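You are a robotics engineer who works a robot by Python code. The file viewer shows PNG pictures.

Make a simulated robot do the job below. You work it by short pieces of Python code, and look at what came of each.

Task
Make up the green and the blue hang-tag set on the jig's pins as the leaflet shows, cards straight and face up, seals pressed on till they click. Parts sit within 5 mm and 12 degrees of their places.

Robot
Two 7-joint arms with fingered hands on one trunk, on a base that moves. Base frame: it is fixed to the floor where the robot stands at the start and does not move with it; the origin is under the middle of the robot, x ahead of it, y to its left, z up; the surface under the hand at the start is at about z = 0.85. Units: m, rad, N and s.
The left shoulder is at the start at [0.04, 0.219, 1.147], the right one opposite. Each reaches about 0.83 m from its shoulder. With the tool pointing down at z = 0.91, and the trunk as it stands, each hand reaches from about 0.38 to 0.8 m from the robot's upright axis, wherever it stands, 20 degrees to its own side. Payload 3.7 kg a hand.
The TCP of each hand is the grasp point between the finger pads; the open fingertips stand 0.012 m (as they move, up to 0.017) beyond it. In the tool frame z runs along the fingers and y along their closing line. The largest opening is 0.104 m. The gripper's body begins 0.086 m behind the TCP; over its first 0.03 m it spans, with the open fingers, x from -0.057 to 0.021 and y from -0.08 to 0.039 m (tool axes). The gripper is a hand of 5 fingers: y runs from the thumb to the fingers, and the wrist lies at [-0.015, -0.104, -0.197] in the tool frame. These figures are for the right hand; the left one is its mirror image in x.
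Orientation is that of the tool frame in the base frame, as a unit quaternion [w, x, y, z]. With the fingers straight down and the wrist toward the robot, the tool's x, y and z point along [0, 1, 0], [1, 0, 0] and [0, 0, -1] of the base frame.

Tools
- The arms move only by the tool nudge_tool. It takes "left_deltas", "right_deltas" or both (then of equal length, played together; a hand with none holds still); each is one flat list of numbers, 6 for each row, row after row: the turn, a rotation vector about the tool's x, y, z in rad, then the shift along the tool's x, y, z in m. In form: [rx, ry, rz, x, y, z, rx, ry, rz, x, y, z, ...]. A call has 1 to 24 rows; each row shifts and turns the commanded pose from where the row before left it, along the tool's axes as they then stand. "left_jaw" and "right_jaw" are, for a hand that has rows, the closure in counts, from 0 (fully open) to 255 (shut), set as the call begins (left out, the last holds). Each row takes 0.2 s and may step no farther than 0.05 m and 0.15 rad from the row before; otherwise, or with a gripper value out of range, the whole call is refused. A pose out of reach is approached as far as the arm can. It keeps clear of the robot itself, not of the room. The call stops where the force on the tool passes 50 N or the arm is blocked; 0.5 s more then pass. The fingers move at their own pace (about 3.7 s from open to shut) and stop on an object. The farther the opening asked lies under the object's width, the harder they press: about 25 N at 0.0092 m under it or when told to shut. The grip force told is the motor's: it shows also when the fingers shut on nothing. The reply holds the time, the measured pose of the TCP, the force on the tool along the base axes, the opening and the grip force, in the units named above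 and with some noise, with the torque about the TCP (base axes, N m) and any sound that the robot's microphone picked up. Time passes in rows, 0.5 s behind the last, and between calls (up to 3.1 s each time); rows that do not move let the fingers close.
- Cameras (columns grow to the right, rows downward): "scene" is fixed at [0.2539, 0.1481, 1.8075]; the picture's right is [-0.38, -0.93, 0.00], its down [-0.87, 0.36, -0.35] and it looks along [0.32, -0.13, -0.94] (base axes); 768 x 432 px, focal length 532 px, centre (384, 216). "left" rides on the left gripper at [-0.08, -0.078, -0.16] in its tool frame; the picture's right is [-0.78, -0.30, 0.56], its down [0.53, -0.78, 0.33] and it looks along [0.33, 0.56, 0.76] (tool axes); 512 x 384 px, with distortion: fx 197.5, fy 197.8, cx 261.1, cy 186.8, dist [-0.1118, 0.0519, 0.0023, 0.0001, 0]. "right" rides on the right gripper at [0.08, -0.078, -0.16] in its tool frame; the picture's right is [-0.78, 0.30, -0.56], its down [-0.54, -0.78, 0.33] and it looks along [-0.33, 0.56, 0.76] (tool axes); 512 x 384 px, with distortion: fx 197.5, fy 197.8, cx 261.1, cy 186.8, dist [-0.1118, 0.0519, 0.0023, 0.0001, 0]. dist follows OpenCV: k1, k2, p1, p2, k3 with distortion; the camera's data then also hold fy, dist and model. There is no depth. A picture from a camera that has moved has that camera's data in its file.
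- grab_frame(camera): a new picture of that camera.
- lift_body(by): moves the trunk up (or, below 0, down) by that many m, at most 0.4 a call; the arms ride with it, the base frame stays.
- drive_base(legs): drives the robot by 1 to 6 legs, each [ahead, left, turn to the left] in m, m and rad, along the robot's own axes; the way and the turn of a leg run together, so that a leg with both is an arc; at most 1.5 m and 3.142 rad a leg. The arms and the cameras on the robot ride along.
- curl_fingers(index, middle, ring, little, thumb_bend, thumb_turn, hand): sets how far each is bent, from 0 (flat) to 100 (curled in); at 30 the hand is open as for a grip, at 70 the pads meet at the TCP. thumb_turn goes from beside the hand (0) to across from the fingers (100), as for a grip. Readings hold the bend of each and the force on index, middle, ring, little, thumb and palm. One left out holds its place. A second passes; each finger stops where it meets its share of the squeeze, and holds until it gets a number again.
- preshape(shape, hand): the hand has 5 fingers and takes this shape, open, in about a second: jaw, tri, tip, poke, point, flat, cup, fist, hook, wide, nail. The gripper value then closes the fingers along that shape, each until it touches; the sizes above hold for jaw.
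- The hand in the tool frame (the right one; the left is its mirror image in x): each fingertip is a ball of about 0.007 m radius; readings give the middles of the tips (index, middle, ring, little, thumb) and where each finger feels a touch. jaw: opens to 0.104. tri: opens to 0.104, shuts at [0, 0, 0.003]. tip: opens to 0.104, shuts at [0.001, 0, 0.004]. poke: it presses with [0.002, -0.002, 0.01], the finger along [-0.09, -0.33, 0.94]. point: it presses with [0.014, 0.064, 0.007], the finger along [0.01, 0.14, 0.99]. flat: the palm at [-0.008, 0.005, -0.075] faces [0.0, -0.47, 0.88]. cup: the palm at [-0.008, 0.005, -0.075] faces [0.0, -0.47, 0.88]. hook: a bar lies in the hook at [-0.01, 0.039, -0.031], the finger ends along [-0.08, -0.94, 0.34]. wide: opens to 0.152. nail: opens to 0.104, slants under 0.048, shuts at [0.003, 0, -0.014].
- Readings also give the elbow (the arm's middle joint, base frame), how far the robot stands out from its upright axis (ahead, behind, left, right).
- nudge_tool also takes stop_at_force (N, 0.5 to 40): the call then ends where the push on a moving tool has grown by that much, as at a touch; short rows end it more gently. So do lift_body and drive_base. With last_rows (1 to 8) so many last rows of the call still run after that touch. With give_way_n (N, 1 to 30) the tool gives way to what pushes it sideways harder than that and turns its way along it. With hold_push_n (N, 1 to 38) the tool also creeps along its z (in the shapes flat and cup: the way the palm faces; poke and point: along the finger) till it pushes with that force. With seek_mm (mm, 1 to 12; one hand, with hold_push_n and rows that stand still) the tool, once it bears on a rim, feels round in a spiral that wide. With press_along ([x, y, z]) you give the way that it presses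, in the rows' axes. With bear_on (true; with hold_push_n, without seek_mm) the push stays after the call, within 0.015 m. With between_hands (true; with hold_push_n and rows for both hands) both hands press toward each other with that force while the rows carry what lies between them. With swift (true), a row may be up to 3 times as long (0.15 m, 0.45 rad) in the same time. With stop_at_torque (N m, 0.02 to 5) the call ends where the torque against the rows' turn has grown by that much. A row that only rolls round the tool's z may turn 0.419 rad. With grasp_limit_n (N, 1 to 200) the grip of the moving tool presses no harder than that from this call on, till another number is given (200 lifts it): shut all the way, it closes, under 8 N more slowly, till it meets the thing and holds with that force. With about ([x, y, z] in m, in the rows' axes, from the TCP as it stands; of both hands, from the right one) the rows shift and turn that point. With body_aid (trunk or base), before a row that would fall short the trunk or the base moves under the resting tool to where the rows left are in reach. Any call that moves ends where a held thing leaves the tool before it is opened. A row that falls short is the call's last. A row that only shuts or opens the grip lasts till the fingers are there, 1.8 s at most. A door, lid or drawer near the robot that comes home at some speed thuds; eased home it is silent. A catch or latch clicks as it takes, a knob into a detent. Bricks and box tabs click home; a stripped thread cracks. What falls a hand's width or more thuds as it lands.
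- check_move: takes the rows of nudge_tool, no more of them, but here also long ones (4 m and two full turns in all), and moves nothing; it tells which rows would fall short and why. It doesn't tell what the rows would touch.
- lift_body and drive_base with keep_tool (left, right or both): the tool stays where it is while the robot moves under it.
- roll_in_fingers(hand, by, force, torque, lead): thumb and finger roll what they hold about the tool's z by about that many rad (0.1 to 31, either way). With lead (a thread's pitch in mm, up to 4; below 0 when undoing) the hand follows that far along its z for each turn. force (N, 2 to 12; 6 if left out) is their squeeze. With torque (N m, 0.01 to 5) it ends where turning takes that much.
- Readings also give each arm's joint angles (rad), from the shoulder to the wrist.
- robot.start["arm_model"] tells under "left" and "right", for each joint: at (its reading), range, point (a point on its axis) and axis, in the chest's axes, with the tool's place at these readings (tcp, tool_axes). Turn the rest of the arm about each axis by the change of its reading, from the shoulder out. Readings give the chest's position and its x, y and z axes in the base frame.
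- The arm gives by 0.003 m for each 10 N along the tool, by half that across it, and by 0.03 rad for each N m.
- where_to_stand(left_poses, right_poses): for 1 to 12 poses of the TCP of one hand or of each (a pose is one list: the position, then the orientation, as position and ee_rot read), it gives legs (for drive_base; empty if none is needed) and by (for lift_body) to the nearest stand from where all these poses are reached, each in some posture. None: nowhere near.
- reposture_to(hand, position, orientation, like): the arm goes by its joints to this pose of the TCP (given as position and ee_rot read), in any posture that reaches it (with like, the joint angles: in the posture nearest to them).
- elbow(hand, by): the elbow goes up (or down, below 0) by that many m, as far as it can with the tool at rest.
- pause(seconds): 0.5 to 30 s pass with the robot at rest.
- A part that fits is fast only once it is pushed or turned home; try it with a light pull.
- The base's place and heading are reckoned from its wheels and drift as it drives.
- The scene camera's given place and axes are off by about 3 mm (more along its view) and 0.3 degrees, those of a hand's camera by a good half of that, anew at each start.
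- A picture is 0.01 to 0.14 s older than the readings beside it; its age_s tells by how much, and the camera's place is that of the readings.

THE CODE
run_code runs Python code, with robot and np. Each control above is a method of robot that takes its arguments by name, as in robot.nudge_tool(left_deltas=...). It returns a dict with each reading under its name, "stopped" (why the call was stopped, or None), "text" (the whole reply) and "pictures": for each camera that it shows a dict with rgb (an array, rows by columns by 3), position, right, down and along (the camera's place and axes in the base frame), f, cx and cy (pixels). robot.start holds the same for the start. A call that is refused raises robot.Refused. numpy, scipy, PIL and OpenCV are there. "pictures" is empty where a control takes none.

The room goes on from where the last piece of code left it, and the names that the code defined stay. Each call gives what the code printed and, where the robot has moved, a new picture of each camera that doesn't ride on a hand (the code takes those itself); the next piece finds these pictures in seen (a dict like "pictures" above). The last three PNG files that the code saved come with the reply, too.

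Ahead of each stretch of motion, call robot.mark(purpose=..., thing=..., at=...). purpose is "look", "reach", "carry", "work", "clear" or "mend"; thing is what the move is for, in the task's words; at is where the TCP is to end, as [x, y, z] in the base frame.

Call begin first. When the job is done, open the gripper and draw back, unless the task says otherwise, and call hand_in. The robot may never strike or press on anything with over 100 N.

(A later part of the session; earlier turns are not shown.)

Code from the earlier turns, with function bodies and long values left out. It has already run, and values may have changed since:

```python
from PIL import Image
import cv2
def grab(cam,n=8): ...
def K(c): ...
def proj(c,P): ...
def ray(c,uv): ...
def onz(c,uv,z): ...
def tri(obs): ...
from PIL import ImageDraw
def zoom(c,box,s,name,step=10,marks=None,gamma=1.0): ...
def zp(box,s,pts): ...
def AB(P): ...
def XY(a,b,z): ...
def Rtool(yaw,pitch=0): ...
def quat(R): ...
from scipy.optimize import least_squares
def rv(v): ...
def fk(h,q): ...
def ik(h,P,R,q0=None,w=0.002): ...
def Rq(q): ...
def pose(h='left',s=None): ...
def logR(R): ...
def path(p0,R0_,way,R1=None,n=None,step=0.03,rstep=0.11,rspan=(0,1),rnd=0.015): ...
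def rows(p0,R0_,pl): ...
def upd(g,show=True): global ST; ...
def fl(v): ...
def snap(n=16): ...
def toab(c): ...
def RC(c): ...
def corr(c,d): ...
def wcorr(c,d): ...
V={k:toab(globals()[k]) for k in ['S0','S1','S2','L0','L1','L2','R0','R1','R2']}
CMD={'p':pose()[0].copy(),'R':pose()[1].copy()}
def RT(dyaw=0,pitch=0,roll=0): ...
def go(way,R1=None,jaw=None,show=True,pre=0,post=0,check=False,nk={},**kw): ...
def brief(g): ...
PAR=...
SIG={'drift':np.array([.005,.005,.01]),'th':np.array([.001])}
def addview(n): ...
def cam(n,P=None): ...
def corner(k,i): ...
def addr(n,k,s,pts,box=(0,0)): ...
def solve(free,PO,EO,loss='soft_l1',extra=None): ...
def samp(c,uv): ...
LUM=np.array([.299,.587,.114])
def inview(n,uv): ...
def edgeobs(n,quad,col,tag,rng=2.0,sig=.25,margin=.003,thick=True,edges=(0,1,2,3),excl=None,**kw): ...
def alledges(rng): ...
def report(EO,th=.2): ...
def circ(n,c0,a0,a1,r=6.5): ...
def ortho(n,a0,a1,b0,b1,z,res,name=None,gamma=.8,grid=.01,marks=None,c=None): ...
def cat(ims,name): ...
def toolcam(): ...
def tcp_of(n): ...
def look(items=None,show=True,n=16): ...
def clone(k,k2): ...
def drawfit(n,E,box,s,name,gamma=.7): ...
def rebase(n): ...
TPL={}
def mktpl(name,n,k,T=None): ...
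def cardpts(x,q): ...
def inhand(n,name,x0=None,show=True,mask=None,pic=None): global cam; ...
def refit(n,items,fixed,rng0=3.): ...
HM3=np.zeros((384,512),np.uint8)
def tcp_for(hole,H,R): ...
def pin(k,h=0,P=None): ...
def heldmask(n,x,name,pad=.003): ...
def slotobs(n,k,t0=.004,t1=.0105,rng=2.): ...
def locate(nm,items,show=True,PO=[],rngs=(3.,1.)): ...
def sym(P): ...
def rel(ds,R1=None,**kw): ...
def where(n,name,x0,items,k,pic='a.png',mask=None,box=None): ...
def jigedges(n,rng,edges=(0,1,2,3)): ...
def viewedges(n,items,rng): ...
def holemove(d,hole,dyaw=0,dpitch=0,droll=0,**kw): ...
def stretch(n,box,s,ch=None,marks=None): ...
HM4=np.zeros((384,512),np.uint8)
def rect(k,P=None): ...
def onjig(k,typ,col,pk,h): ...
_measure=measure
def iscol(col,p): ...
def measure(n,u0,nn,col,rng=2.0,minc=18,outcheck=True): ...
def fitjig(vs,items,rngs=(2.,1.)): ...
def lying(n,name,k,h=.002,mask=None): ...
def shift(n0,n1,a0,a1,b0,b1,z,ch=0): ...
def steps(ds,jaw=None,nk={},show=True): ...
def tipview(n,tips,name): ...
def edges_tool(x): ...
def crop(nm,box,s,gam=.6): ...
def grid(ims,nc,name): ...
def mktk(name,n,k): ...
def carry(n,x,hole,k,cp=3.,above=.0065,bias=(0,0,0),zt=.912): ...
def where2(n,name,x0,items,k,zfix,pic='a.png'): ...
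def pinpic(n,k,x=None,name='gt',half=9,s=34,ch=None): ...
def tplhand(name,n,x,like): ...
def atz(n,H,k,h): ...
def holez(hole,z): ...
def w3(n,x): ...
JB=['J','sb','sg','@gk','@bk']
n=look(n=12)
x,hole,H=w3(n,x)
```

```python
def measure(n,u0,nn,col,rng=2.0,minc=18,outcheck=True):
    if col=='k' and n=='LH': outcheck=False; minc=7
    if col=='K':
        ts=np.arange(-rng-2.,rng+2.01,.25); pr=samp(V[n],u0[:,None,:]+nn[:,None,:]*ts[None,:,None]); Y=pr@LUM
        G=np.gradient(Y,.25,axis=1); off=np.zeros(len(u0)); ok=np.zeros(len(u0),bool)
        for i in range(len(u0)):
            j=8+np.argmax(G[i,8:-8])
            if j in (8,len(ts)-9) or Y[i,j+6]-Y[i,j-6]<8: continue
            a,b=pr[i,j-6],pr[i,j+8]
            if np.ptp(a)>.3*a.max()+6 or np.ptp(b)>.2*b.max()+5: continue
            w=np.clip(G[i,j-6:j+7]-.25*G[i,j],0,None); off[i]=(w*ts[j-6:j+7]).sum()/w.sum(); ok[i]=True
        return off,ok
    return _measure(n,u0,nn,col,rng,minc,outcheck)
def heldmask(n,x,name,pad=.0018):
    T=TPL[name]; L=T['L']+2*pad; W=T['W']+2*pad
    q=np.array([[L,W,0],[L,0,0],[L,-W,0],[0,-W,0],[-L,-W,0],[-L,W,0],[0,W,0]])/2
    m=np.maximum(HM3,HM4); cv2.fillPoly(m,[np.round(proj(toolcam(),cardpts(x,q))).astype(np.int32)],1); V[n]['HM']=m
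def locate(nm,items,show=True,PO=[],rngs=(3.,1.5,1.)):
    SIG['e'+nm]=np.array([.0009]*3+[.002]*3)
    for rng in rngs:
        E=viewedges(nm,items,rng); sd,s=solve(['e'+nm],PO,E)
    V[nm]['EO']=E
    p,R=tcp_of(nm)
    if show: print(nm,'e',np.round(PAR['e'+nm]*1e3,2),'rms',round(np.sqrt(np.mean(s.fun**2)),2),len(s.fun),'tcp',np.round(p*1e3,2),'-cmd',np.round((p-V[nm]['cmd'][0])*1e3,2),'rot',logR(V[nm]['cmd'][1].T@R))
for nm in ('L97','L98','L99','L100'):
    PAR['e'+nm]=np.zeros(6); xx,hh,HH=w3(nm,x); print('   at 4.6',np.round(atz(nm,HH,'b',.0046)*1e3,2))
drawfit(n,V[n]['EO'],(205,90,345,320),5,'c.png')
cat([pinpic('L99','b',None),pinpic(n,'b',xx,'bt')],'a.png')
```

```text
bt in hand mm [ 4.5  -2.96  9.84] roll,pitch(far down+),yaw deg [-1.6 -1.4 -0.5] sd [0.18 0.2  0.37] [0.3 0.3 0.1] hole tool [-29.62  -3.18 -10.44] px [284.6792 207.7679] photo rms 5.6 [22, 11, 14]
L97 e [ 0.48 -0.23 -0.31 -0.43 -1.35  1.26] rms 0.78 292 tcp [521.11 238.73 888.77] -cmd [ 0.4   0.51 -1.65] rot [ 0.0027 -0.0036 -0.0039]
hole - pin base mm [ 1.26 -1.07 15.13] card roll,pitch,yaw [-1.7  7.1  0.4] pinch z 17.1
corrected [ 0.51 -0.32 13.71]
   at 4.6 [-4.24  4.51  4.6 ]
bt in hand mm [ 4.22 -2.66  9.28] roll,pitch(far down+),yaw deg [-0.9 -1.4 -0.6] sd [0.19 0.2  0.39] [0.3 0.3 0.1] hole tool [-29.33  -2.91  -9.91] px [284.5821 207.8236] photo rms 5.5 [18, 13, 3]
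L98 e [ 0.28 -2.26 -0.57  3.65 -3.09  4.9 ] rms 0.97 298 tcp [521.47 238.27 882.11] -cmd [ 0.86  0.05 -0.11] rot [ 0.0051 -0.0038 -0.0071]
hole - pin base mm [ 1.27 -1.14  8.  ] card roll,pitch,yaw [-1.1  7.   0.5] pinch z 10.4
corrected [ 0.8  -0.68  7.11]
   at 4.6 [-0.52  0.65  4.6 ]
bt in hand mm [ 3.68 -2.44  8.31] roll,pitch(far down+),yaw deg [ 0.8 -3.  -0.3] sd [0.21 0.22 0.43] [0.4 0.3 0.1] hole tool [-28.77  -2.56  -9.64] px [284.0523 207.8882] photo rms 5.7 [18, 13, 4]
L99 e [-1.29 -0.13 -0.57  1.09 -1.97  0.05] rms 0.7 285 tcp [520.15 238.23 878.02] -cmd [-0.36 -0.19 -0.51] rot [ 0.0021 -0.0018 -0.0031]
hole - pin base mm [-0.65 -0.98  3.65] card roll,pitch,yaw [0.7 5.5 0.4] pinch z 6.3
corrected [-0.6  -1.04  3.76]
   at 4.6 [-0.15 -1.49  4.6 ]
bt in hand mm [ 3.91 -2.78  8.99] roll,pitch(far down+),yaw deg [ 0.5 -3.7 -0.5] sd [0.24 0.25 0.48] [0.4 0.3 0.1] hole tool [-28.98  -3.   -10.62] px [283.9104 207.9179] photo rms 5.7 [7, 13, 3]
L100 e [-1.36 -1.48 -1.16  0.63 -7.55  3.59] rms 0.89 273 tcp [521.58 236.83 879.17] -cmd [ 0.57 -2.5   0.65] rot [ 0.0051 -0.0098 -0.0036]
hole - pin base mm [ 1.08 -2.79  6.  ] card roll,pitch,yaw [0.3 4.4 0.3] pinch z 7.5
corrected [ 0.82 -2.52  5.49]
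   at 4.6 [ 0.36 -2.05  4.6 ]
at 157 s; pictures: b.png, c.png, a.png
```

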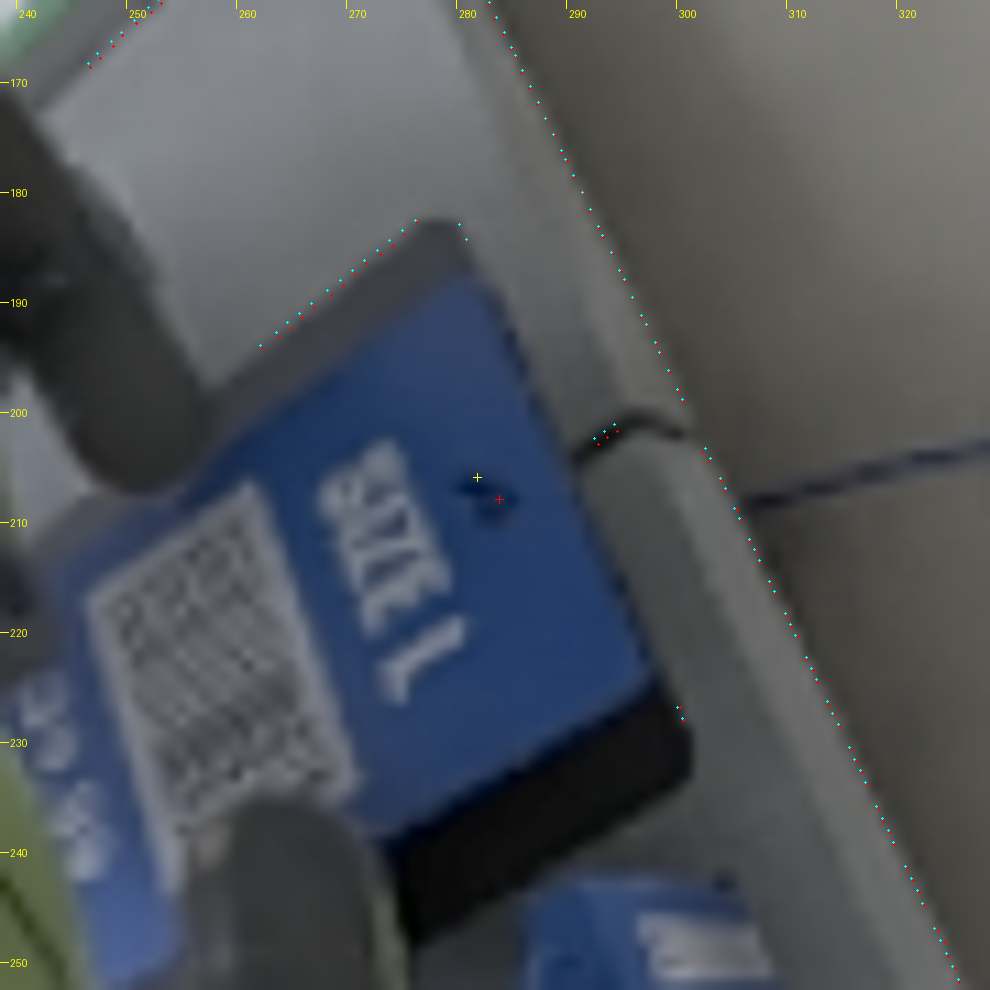

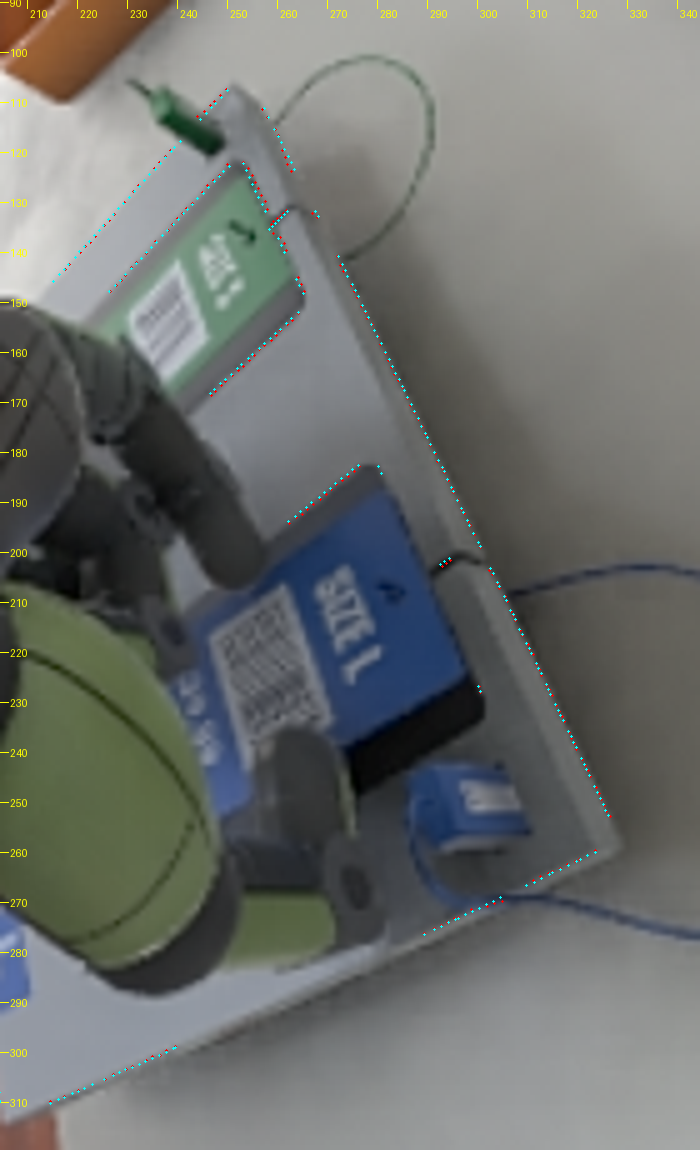

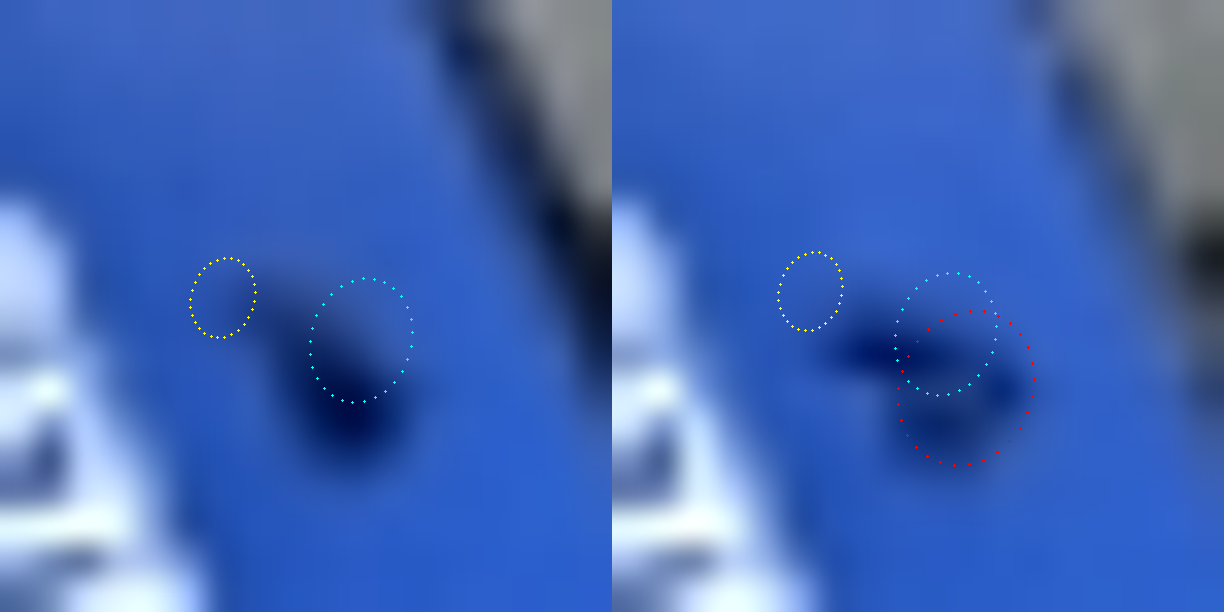

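```python
def setpose(nm,p,R):
    def f(e):
        PAR['e'+nm]=e; p1,R1=tcp_of(nm); return np.r_[(p1-p)*1e3,logR(R.T@R1)*1e2]
    PAR['e'+nm]=least_squares(f,np.zeros(6),x_scale=1e-3).x
def locate(nm,items,show=True,PO=[]):
    SIG['e'+nm]=np.array([.0008]*3+[.0015]*3)
    sure=[k for k in items if k!='J']
    for its,rng in ((sure,3.5),(sure,2.5),(items,.75),(items,.75)):
        E=viewedges(nm,[k for k in its if k!='J'],max(rng,1.5))+(jigedges(nm,rng) if 'J' in its else []); sd,s=solve(['e'+nm],PO,E)
    V[nm]['EO']=E
    p,R=tcp_of(nm)
    if show: print(nm,'e',np.round(PAR['e'+nm]*1e3,2),'rms',round(np.sqrt(np.mean(s.fun**2)),2),len(s.fun),'tcp',np.round(p*1e3,2),'-cmd',np.round((p-V[nm]['cmd'][0])*1e3,2),'rot',logR(V[nm]['cmd'][1].T@R))
def resid(nm):
    print('   ',[(e[5],len(e[2]),round(float((((proj(cam(nm),e[1](PAR))-e[2])*e[3]).sum(1)).mean()),2)) for e in V[nm]['EO']])
for nm in ('L97','L98','L99','L100'):
    PAR['e'+nm]=np.zeros(6); xx,hh,HH=w3(nm,x); print('   at 4.6',np.round(atz(nm,HH,'b',.0046)*1e3,2)); resid(nm)
drawfit(n,V[n]['EO'],(205,90,345,320),5,'c.png')
cat([pinpic('L99','b',None),pinpic(n,'b',xx,'bt')],'a.png')
```

```text
bt in hand mm [ 4.5  -2.96  9.84] roll,pitch(far down+),yaw deg [-1.6 -1.4 -0.5] sd [0.18 0.2  0.37] [0.3 0.3 0.1] hole tool [-29.62  -3.18 -10.44] px [284.6792 207.7679] photo rms 5.6 [22, 11, 14]
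L97 e [ 0.57 -0.17 -0.25 -0.78 -1.01  0.95] rms 0.71 292 tcp [521.08 238.77 888.71] -cmd [ 0.37  0.55 -1.71] rot [ 0.0023 -0.0032 -0.0036]
hole - pin base mm [ 1.23 -1.05 15.06] card roll,pitch,yaw [-1.7  7.1  0.4] pinch z 17.0
corrected [ 0.49 -0.29 13.64]
   at 4.6 [-4.23  4.51  4.6 ]
    [(('slot', 'b'), 5, -0.16), (('slot', 'g'), 4, -0.21), (('@gk', 0), 18, -0.61), (('@gk', 1), 19, -0.2), (('@gk', 3), 23, -0.06), (('@bk', 0), 32, -0.22), (('@bk', 1), 14, -0.04), (('jig', 0), 89, 0.14), (('jig', 1), 35, -0.06), (('jig', 2), 18, -0.05), (('jig', 3), 29, -0.02)]
bt in hand mm [ 4.22 -2.66  9.28] roll,pitch(far down+),yaw deg [-0.9 -1.4 -0.6] sd [0.19 0.2  0.39] [0.3 0.3 0.1] hole tool [-29.33  -2.91  -9.91] px [284.5821 207.8236] photo rms 5.5 [18, 13, 3]
L98 e [ 0.91 -1.57 -0.   -0.39 -0.75  1.6 ] rms 0.76 288 tcp [521.22 238.71 881.58] -cmd [ 0.62  0.48 -0.64] rot [ 0.0018 -0.0013 -0.0031]
hole - pin base mm [ 1.03 -0.86  7.39] card roll,pitch,yaw [-1.   7.1  0.2] pinch z 9.9
corrected [ 0.56 -0.39  6.51]
   at 4.6 [-0.44  0.62  4.6 ]
    [(('slot', 'b'), 4, -0.09), (('slot', 'g'), 7, -0.22), (('@gk', 0), 19, -0.71), (('@gk', 1), 18, -0.24), (('@gk', 3), 22, -0.12), (('@bk', 0), 5, -0.17), (('@bk', 1), 9, 0.01), (('@bk', 3), 14, 0.0), (('jig', 0), 96, 0.08), (('jig', 1), 40, -0.01), (('jig', 2), 18, -0.03), (('jig', 3), 30, 0.05)]
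bt in hand mm [ 3.68 -2.44  8.31] roll,pitch(far down+),yaw deg [ 0.8 -3.  -0.3] sd [0.21 0.22 0.43] [0.4 0.3 0.1] hole tool [-28.77  -2.56  -9.64] px [284.0523 207.8882] photo rms 5.7 [18, 13, 4]
L99 e [-1.18 -0.04 -0.45  0.9  -1.31  0.87] rms 0.7 289 tcp [520.07 238.26 877.91] -cmd [-0.44 -0.16 -0.62] rot [ 0.0013 -0.0018 -0.0038]
hole - pin base mm [-0.73 -0.94  3.54] card roll,pitch,yaw [0.7 5.5 0.5] pinch z 6.2
corrected [-0.68 -1.    3.65]
   at 4.6 [-0.17 -1.51  4.6 ]
    [(('slot', 'b'), 4, 0.01), (('slot', 'g'), 7, -0.14), (('@gk', 0), 19, -0.62), (('@gk', 1), 17, -0.31), (('@gk', 3), 24, -0.08), (('@bk', 0), 4, -0.17), (('@bk', 1), 8, 0.06), (('@bk', 3), 14, 0.06), (('jig', 0), 92, 0.07), (('jig', 1), 43, 0.01), (('jig', 2), 19, -0.06), (('jig', 3), 32, -0.01)]
bt in hand mm [ 3.91 -2.78  8.99] roll,pitch(far down+),yaw deg [ 0.5 -3.7 -0.5] sd [0.24 0.25 0.48] [0.4 0.3 0.1] hole tool [-28.98  -3.   -10.62] px [283.9104 207.9179] photo rms 5.7 [7, 13, 3]
L100 e [ 0.03 -1.88  1.21 -0.17 -1.12  0.61] rms 0.76 294 tcp [520.84 238.56 877.56] -cmd [-0.17 -0.76 -0.96] rot [ 0.0021 -0.0034 -0.0031]
hole - pin base mm [ 0.39 -1.11  4.19] card roll,pitch,yaw [0.5 4.7 0.2] pinch z 5.8
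corrected [ 0.12 -0.84  3.68]
   at 4.6 [ 0.6  -1.33  4.6 ]
    [(('slot', 'b'), 4, -0.1), (('slot', 'g'), 7, -0.15), (('@gk', 0), 19, -0.77), (('@gk', 1), 17, -0.29), (('@gk', 3), 24, -0.06), (('@bk', 0), 4, -0.25), (('@bk', 1), 7, -0.01), (('@bk', 3), 13, 0.03), (('jig', 0), 93, 0.09), (('jig', 1), 45, 0.02), (('jig', 2), 21, -0.07), (('jig', 3), 34, -0.03)]
at 157 s; pictures: b.png, c.png, a.png
```

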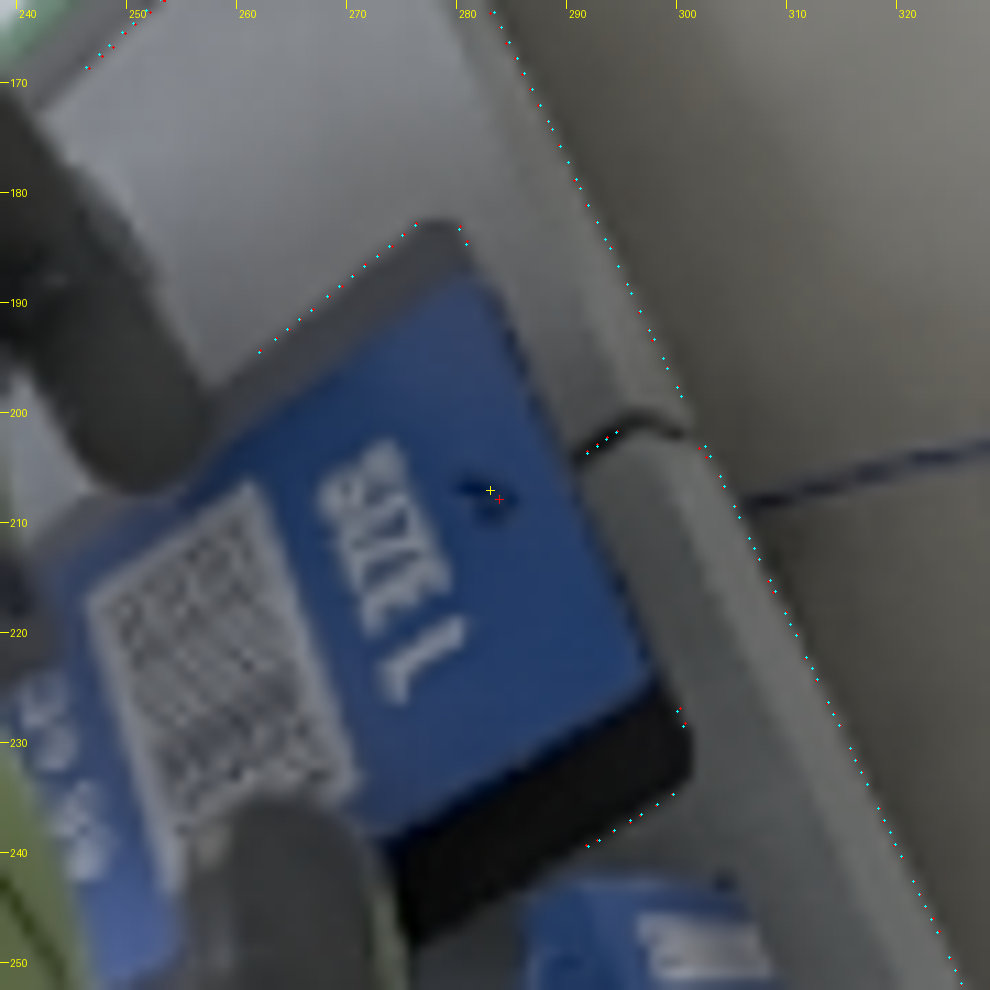

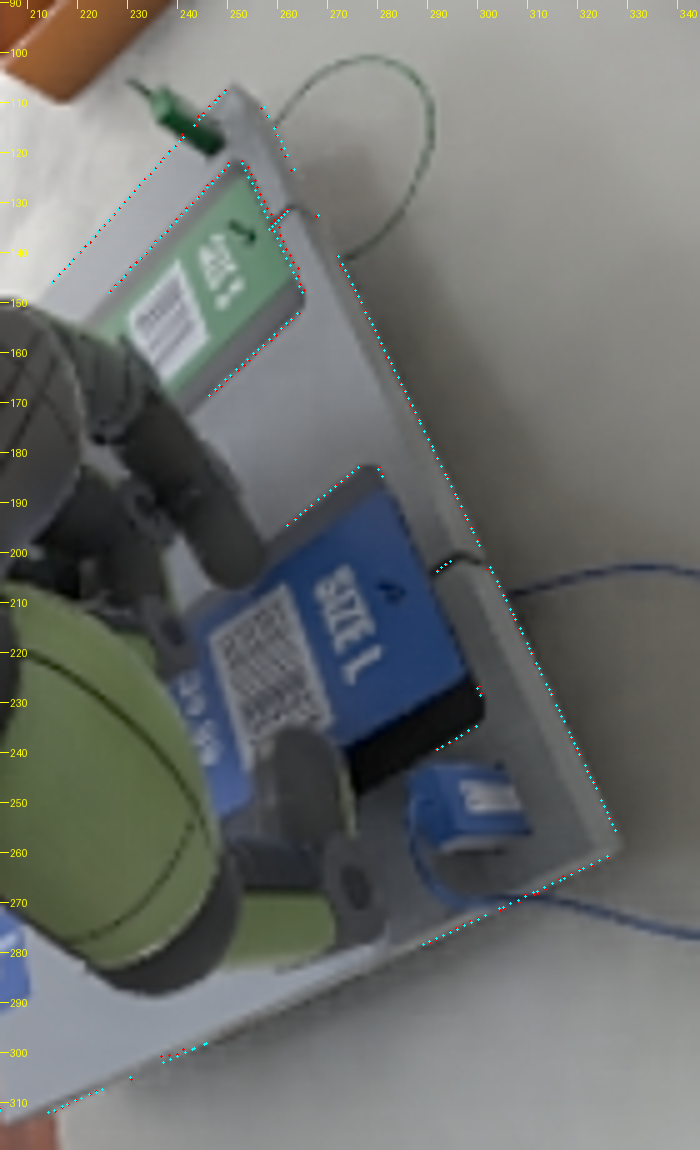

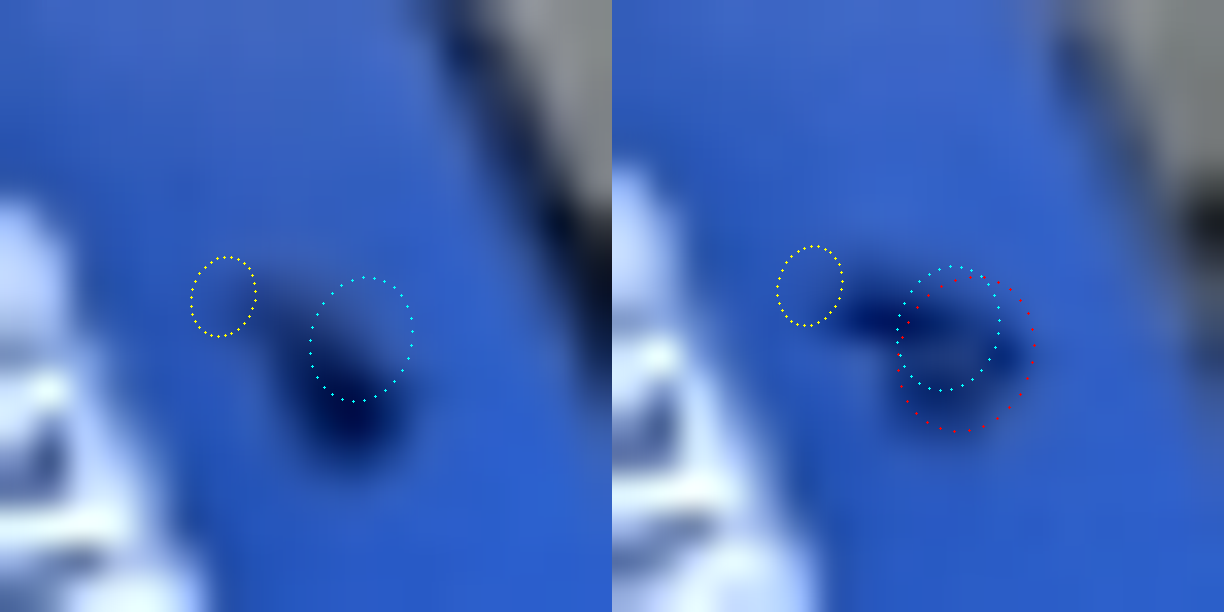

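```python
g=steps([[0,.0004,0],[0,.0003,0]])
n=look(n=12); x,hole,H=w3(n,x)
cat([pinpic('L100','b',None),pinpic(n,'b',x,'bt')],'a.png')
```

```text
t 157.7 stopped None ab [0.5203 0.2406 0.8771] err mm [-0.7  0.6 -1.4] rot [ 0.0008 -0.0008 -0.0012]
  F [0.5, 0.5, 0.3] w 0.03 gf 3.6 ff [8.0, 0.0, 0.0, 0.0, 6.0, 0.1] q [1.787, 0.429, -2.075, 1.888, 1.443, -1.752, 2.608] chest [0.1601, -0.1257, 1.1464]
  tips [[-0.0017, 0.0204, -0.0142], [0.0077, -0.0036, -0.053], [-0.0006, -0.0244, -0.0153]]
  >> left_touch: [[-0.0001, 0.0156, -0.0089], -, -, -, [-0.0043, -0.0214, -0.0092]]
bt in hand mm [ 4.66 -3.85 10.49] roll,pitch(far down+),yaw deg [-0.6 -2.5 -0.6] sd [0.2  0.21 0.41] [0.3 0.3 0.1] hole tool [-29.76  -4.12 -11.58] px [284.6028 208.2681] photo rms 5.4 [18, 13, 5]
L101 e [-1.03  0.02  0.58  0.54 -0.94 -0.38] rms 0.72 281 tcp [521.21 240.03 877.82] -cmd [ 0.2   0.01 -0.7 ] rot [ 0.0018 -0.0026 -0.0021]
hole - pin base mm [ 1.68 -0.77  5.25] card roll,pitch,yaw [-0.7  6.   0.1] pinch z 6.1
corrected [0.64 0.28 3.27]
at 158 s; pictures: scene, b.png, a.png
```

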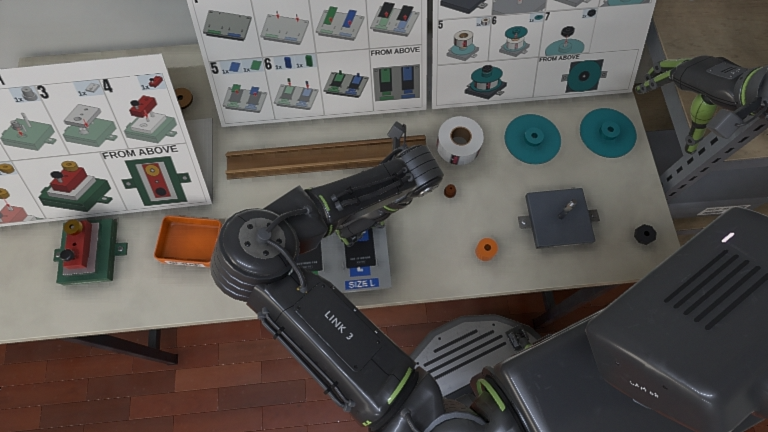

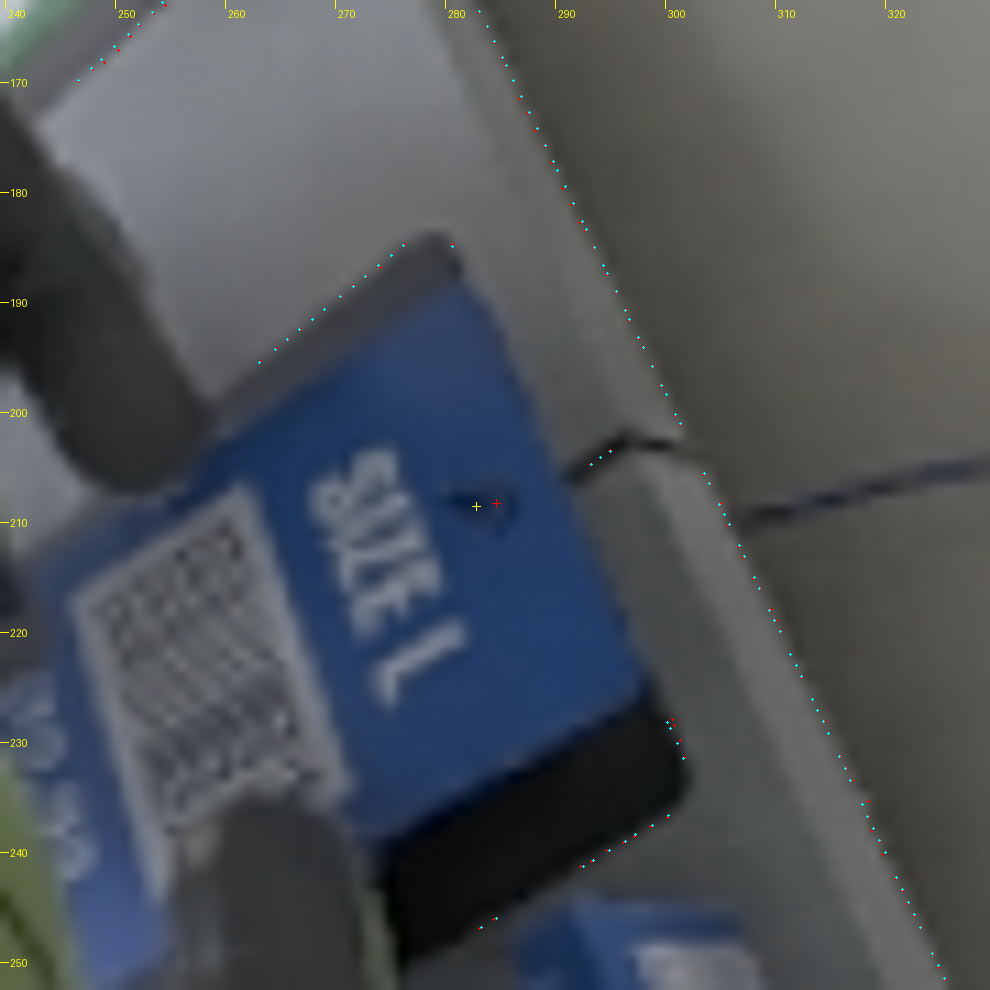

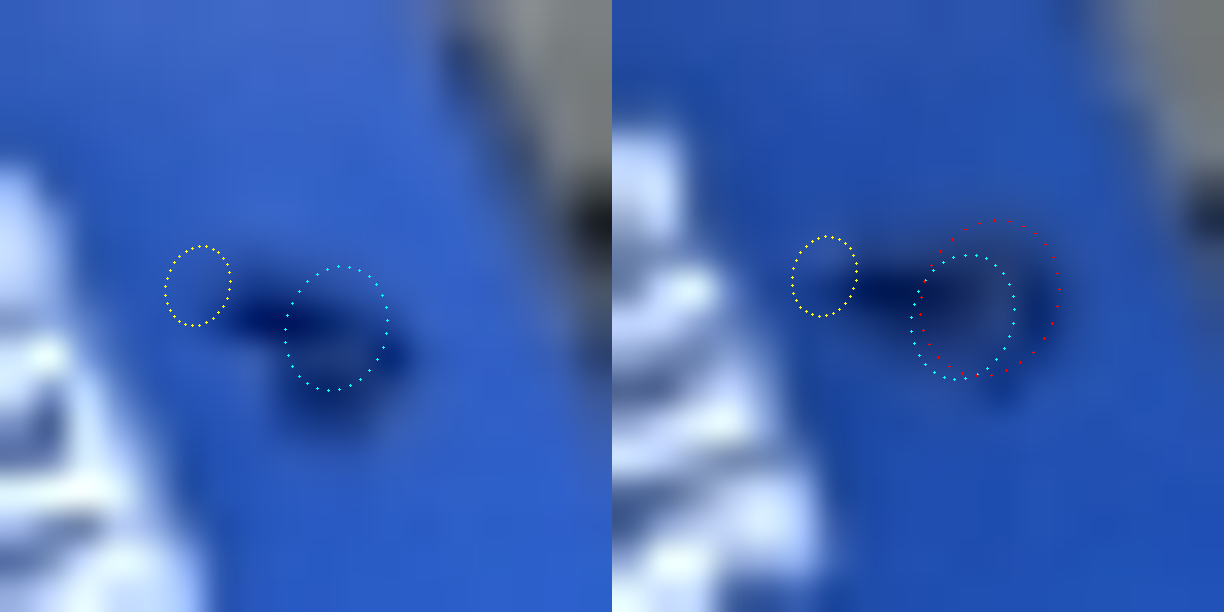

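```python
g=steps([[-.0003,-.0001,-.0006]],nk=dict(stop_at_force=2.5))
n=look(n=8); x,hole,H=w3(n,x)
robot.mark(purpose='clear',thing='blue ticket',at=fl(CMD['p']+[0,0,.012]))
g=steps([[0,0,.0004]],jaw=153,nk=dict(grasp_limit_n=200))
n=look(n=32); xx,hh,HH=where(n,'bt',[.004,-.003,.007,0,-.14,0],JB,'b',mask=HM3,pic='b.png')
print(np.round(atz(n,HH,'b',.0024)*1e3,2))
cat([pinpic('L101','b',None),pinpic(n,'b',xx,'bt')],'a.png')
```

```text
t 158.2 stopped None ab [0.5198 0.2406 0.8753] err mm [-0.9  0.7 -2.6] rot [ 0.0028 -0.0011 -0.0011]
  F [-0.4, -1.1, 0.1] w 0.0295 gf 3.2 ff [8.4, 0.1, 0.1, 0.0, 4.7, 0.0] q [1.785, 0.429, -2.075, 1.89, 1.443, -1.752, 2.611] chest [0.1601, -0.1257, 1.1464]
  tips [[-0.0017, 0.0204, -0.0142], [0.0077, -0.0036, -0.053], [-0.0006, -0.0244, -0.0153]]
  >> left_touch: [[0.0003, 0.0157, -0.0089], -, -, -, [-0.0047, -0.0208, -0.0086]]
bt in hand mm [ 5.08 -4.41 11.36] roll,pitch(far down+),yaw deg [-1.  -2.6 -0.6] sd [0.21 0.22 0.43] [0.4 0.3 0.1] hole tool [-30.18  -4.67 -12.52] px [284.7213 208.2825] photo rms 5.6 [23, 13]
L102 e [-0.06 -1.27  0.6  -0.07 -0.86  0.5 ] rms 0.78 288 tcp [520.61 239.78 876.82] -cmd [-0.09 -0.14 -1.11] rot [ 0.0025 -0.002  -0.0039]
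hole - pin base mm [ 1.66 -1.49  5.1 ] card roll,pitch,yaw [-1.1  5.9  0.3] pinch z 5.1
corrected [ 0.19 -0.02  2.31]
t 159.4 stopped None ab [0.5198 0.2407 0.8754] err mm [-0.9  0.8 -2.9] rot [ 0.0028 -0.0011 -0.0011]
  F [-0.6, -0.3, -0.4] w 0.0419 gf 0.0 ff [0.1, 0.0, 0.0, 0.1, 0.1, 0.0] q [1.785, 0.429, -2.075, 1.89, 1.443, -1.752, 2.611] chest [0.1601, -0.1257, 1.1464]
  tips [[-0.0016, 0.0274, -0.0139], [0.0079, -0.0038, -0.0476], [-0.0011, -0.029, -0.0153]]
bt in hand mm [ 3.76 -4.18  4.85] roll,pitch(far down+),yaw deg [ 0.2 -7.7  3.1] sd [0.2  0.21 0.43] [0.3 0.2 0.1] hole tool [-28.62  -2.83  -8.22] px [284.7764 208.6426] photo rms 6.2 [11, 14, 13]
L103 e [-0.32 -1.28  0.6   0.13 -1.57  0.83] rms 0.78 286 tcp [520.64 239.83 876.99] -cmd [-0.06 -0.09 -1.34] rot [ 0.0029 -0.0028 -0.0039]
hole - pin base mm [-0.52  0.36  1.27] card roll,pitch,yaw [0.3 0.8 3.9] pinch z 5.3
[ 0.07 -0.23  2.4 ]
at 159 s; pictures: scene, b.png, a.png
```

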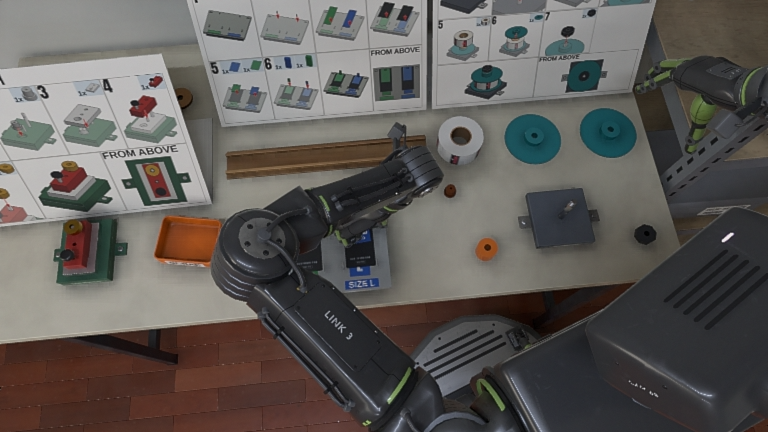

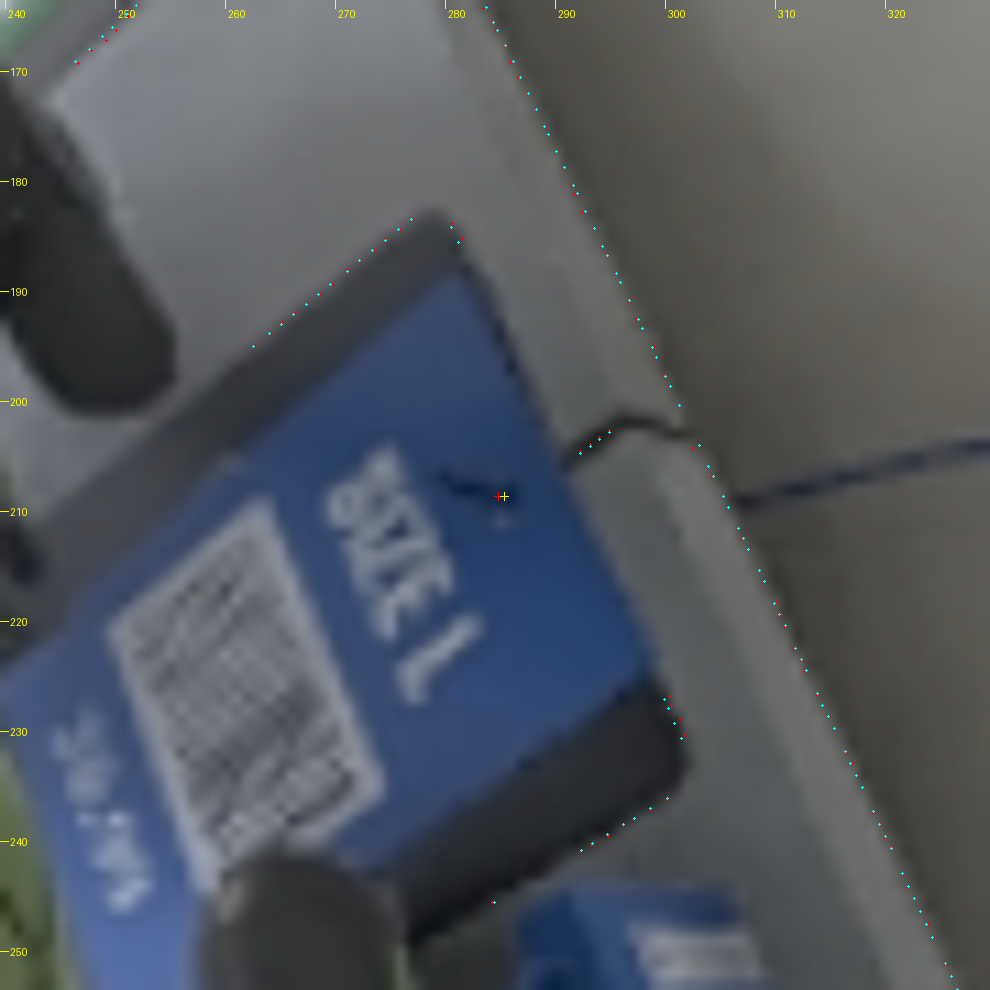

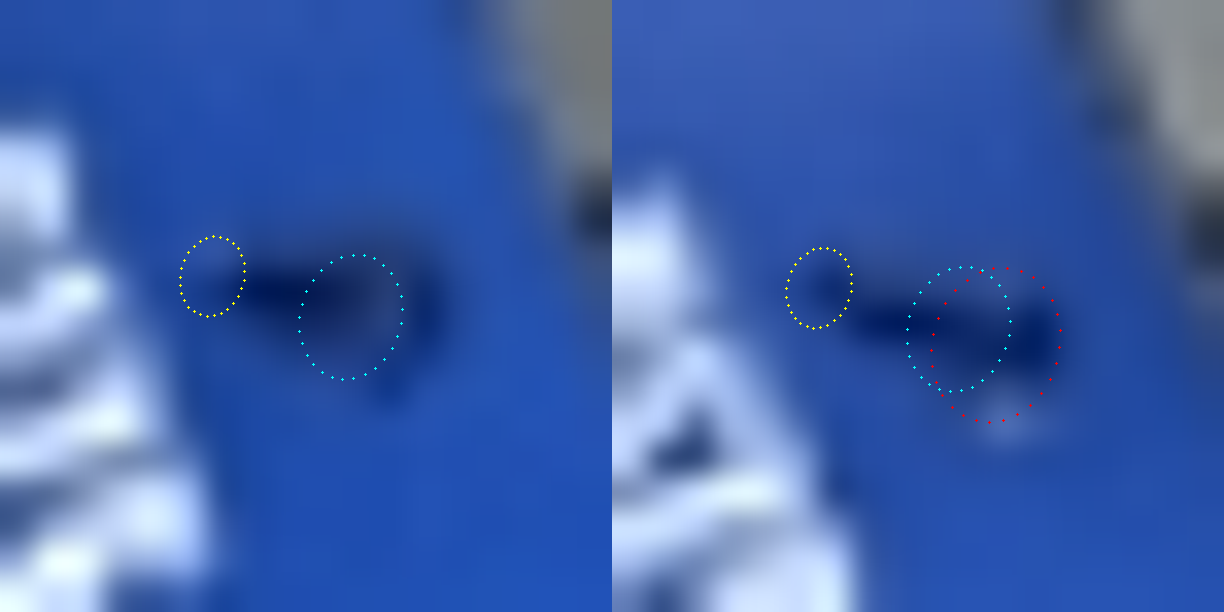

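```python
SE={'b':np.array([.551,.198]),'g':np.array([.551,.372])}
def sealcrop(nm,k,half=18,s=11,lines=None,ctr=None,gam=.7):
    P=np.r_[SE[k],PAR['zj'][0]+.009] if ctr is None else ctr
    u,v=np.round(proj(cam(nm),P)[0]).astype(int); box=(u-half,v-half,u+half,v+half)
    A=np.pad(V[nm]['f32'],((60,60),(60,60),(0,0))); a=A[box[1]+60:box[3]+60,box[0]+60:box[2]+60]
    if a.size==0 or a.shape[0]!=2*half or a.shape[1]!=2*half: return Image.new('RGB',(2*half*s,)*2)
    im=Image.fromarray(np.clip((a/max(np.percentile(a,99.5),1))**gam*255,0,255).astype(np.uint8)).resize((2*half*s,)*2,Image.BICUBIC); d=ImageDraw.Draw(im)
    d.text((3,3),'%s %d %d'%(nm,box[0],box[1]),fill='red')
    for L_,c in (lines or []):
        for X,Y in (proj(cam(nm),L_)-box[:2]+.5)*s: d.point([X,Y],fill=c)
    return im
grid([sealcrop(k,'b') for k in ('L73','L78','L79','L97','L103','L27')],3,'a.png')
grid([sealcrop(k,'g') for k in ('L83','L86','L92','L43','L38','L103')],3,'b.png')
zoom(V['L79'],(350,40,512,200),7,'c.png')
print([k for k in V])
```

```text
['S0', 'S1', 'S2', 'L0', 'L1', 'L2', 'R0', 'R1', 'R2', 'L3', 'R3', 'S3', 'LT', 'L4', 'L5', 'L6', 'L7', 'L8', 'L9', 'L10', 'LH', 'L11', 'L12', 'L13', 'R4', 'L13b', 'L14', 'L15', 'L16', 'L17', 'L18', 'L19', 'L20', 'L21', 'S4', 'L22', 'L23', 'L24', 'L25', 'L26', 'L27', 'S5', 'L28', 'L29', 'S6', 'L30', 'L31', 'L32', 'L33', 'L34', 'L35', 'L36', 'L37', 'L38', 'S7', 'L39', 'L40', 'L41', 'L42', 'L43', 'S8', 'L44', 'L45', 'L46', 'L47', 'L48', 'S9', 'L49', 'L50', 'L51', 'L52', 'L53', 'L54', 'L55', 'L56', 'L57', 'L58', 'L59', 'L60', 'L61', 'L62', 'L63', 'L64', 'L65', 'L66', 'L67', 'L68', 'L69', 'L70', 'L71', 'L72', 'L73', 'L74', 'L75', 'L76', 'L77', 'L78', 'L79', 'S10', 'L80', 'L81', 'L82', 'L83', 'L84', 'L85', 'L86', 'L87', 'L88', 'L89', 'L90', 'L91', 'L92',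 'L93', 'L94', 'L95', 'L96', 'L97', 'L98', 'L99', 'L100', 'L101', 'L102', 'L103']
at 159 s; pictures: a.png, b.png, c.png
```

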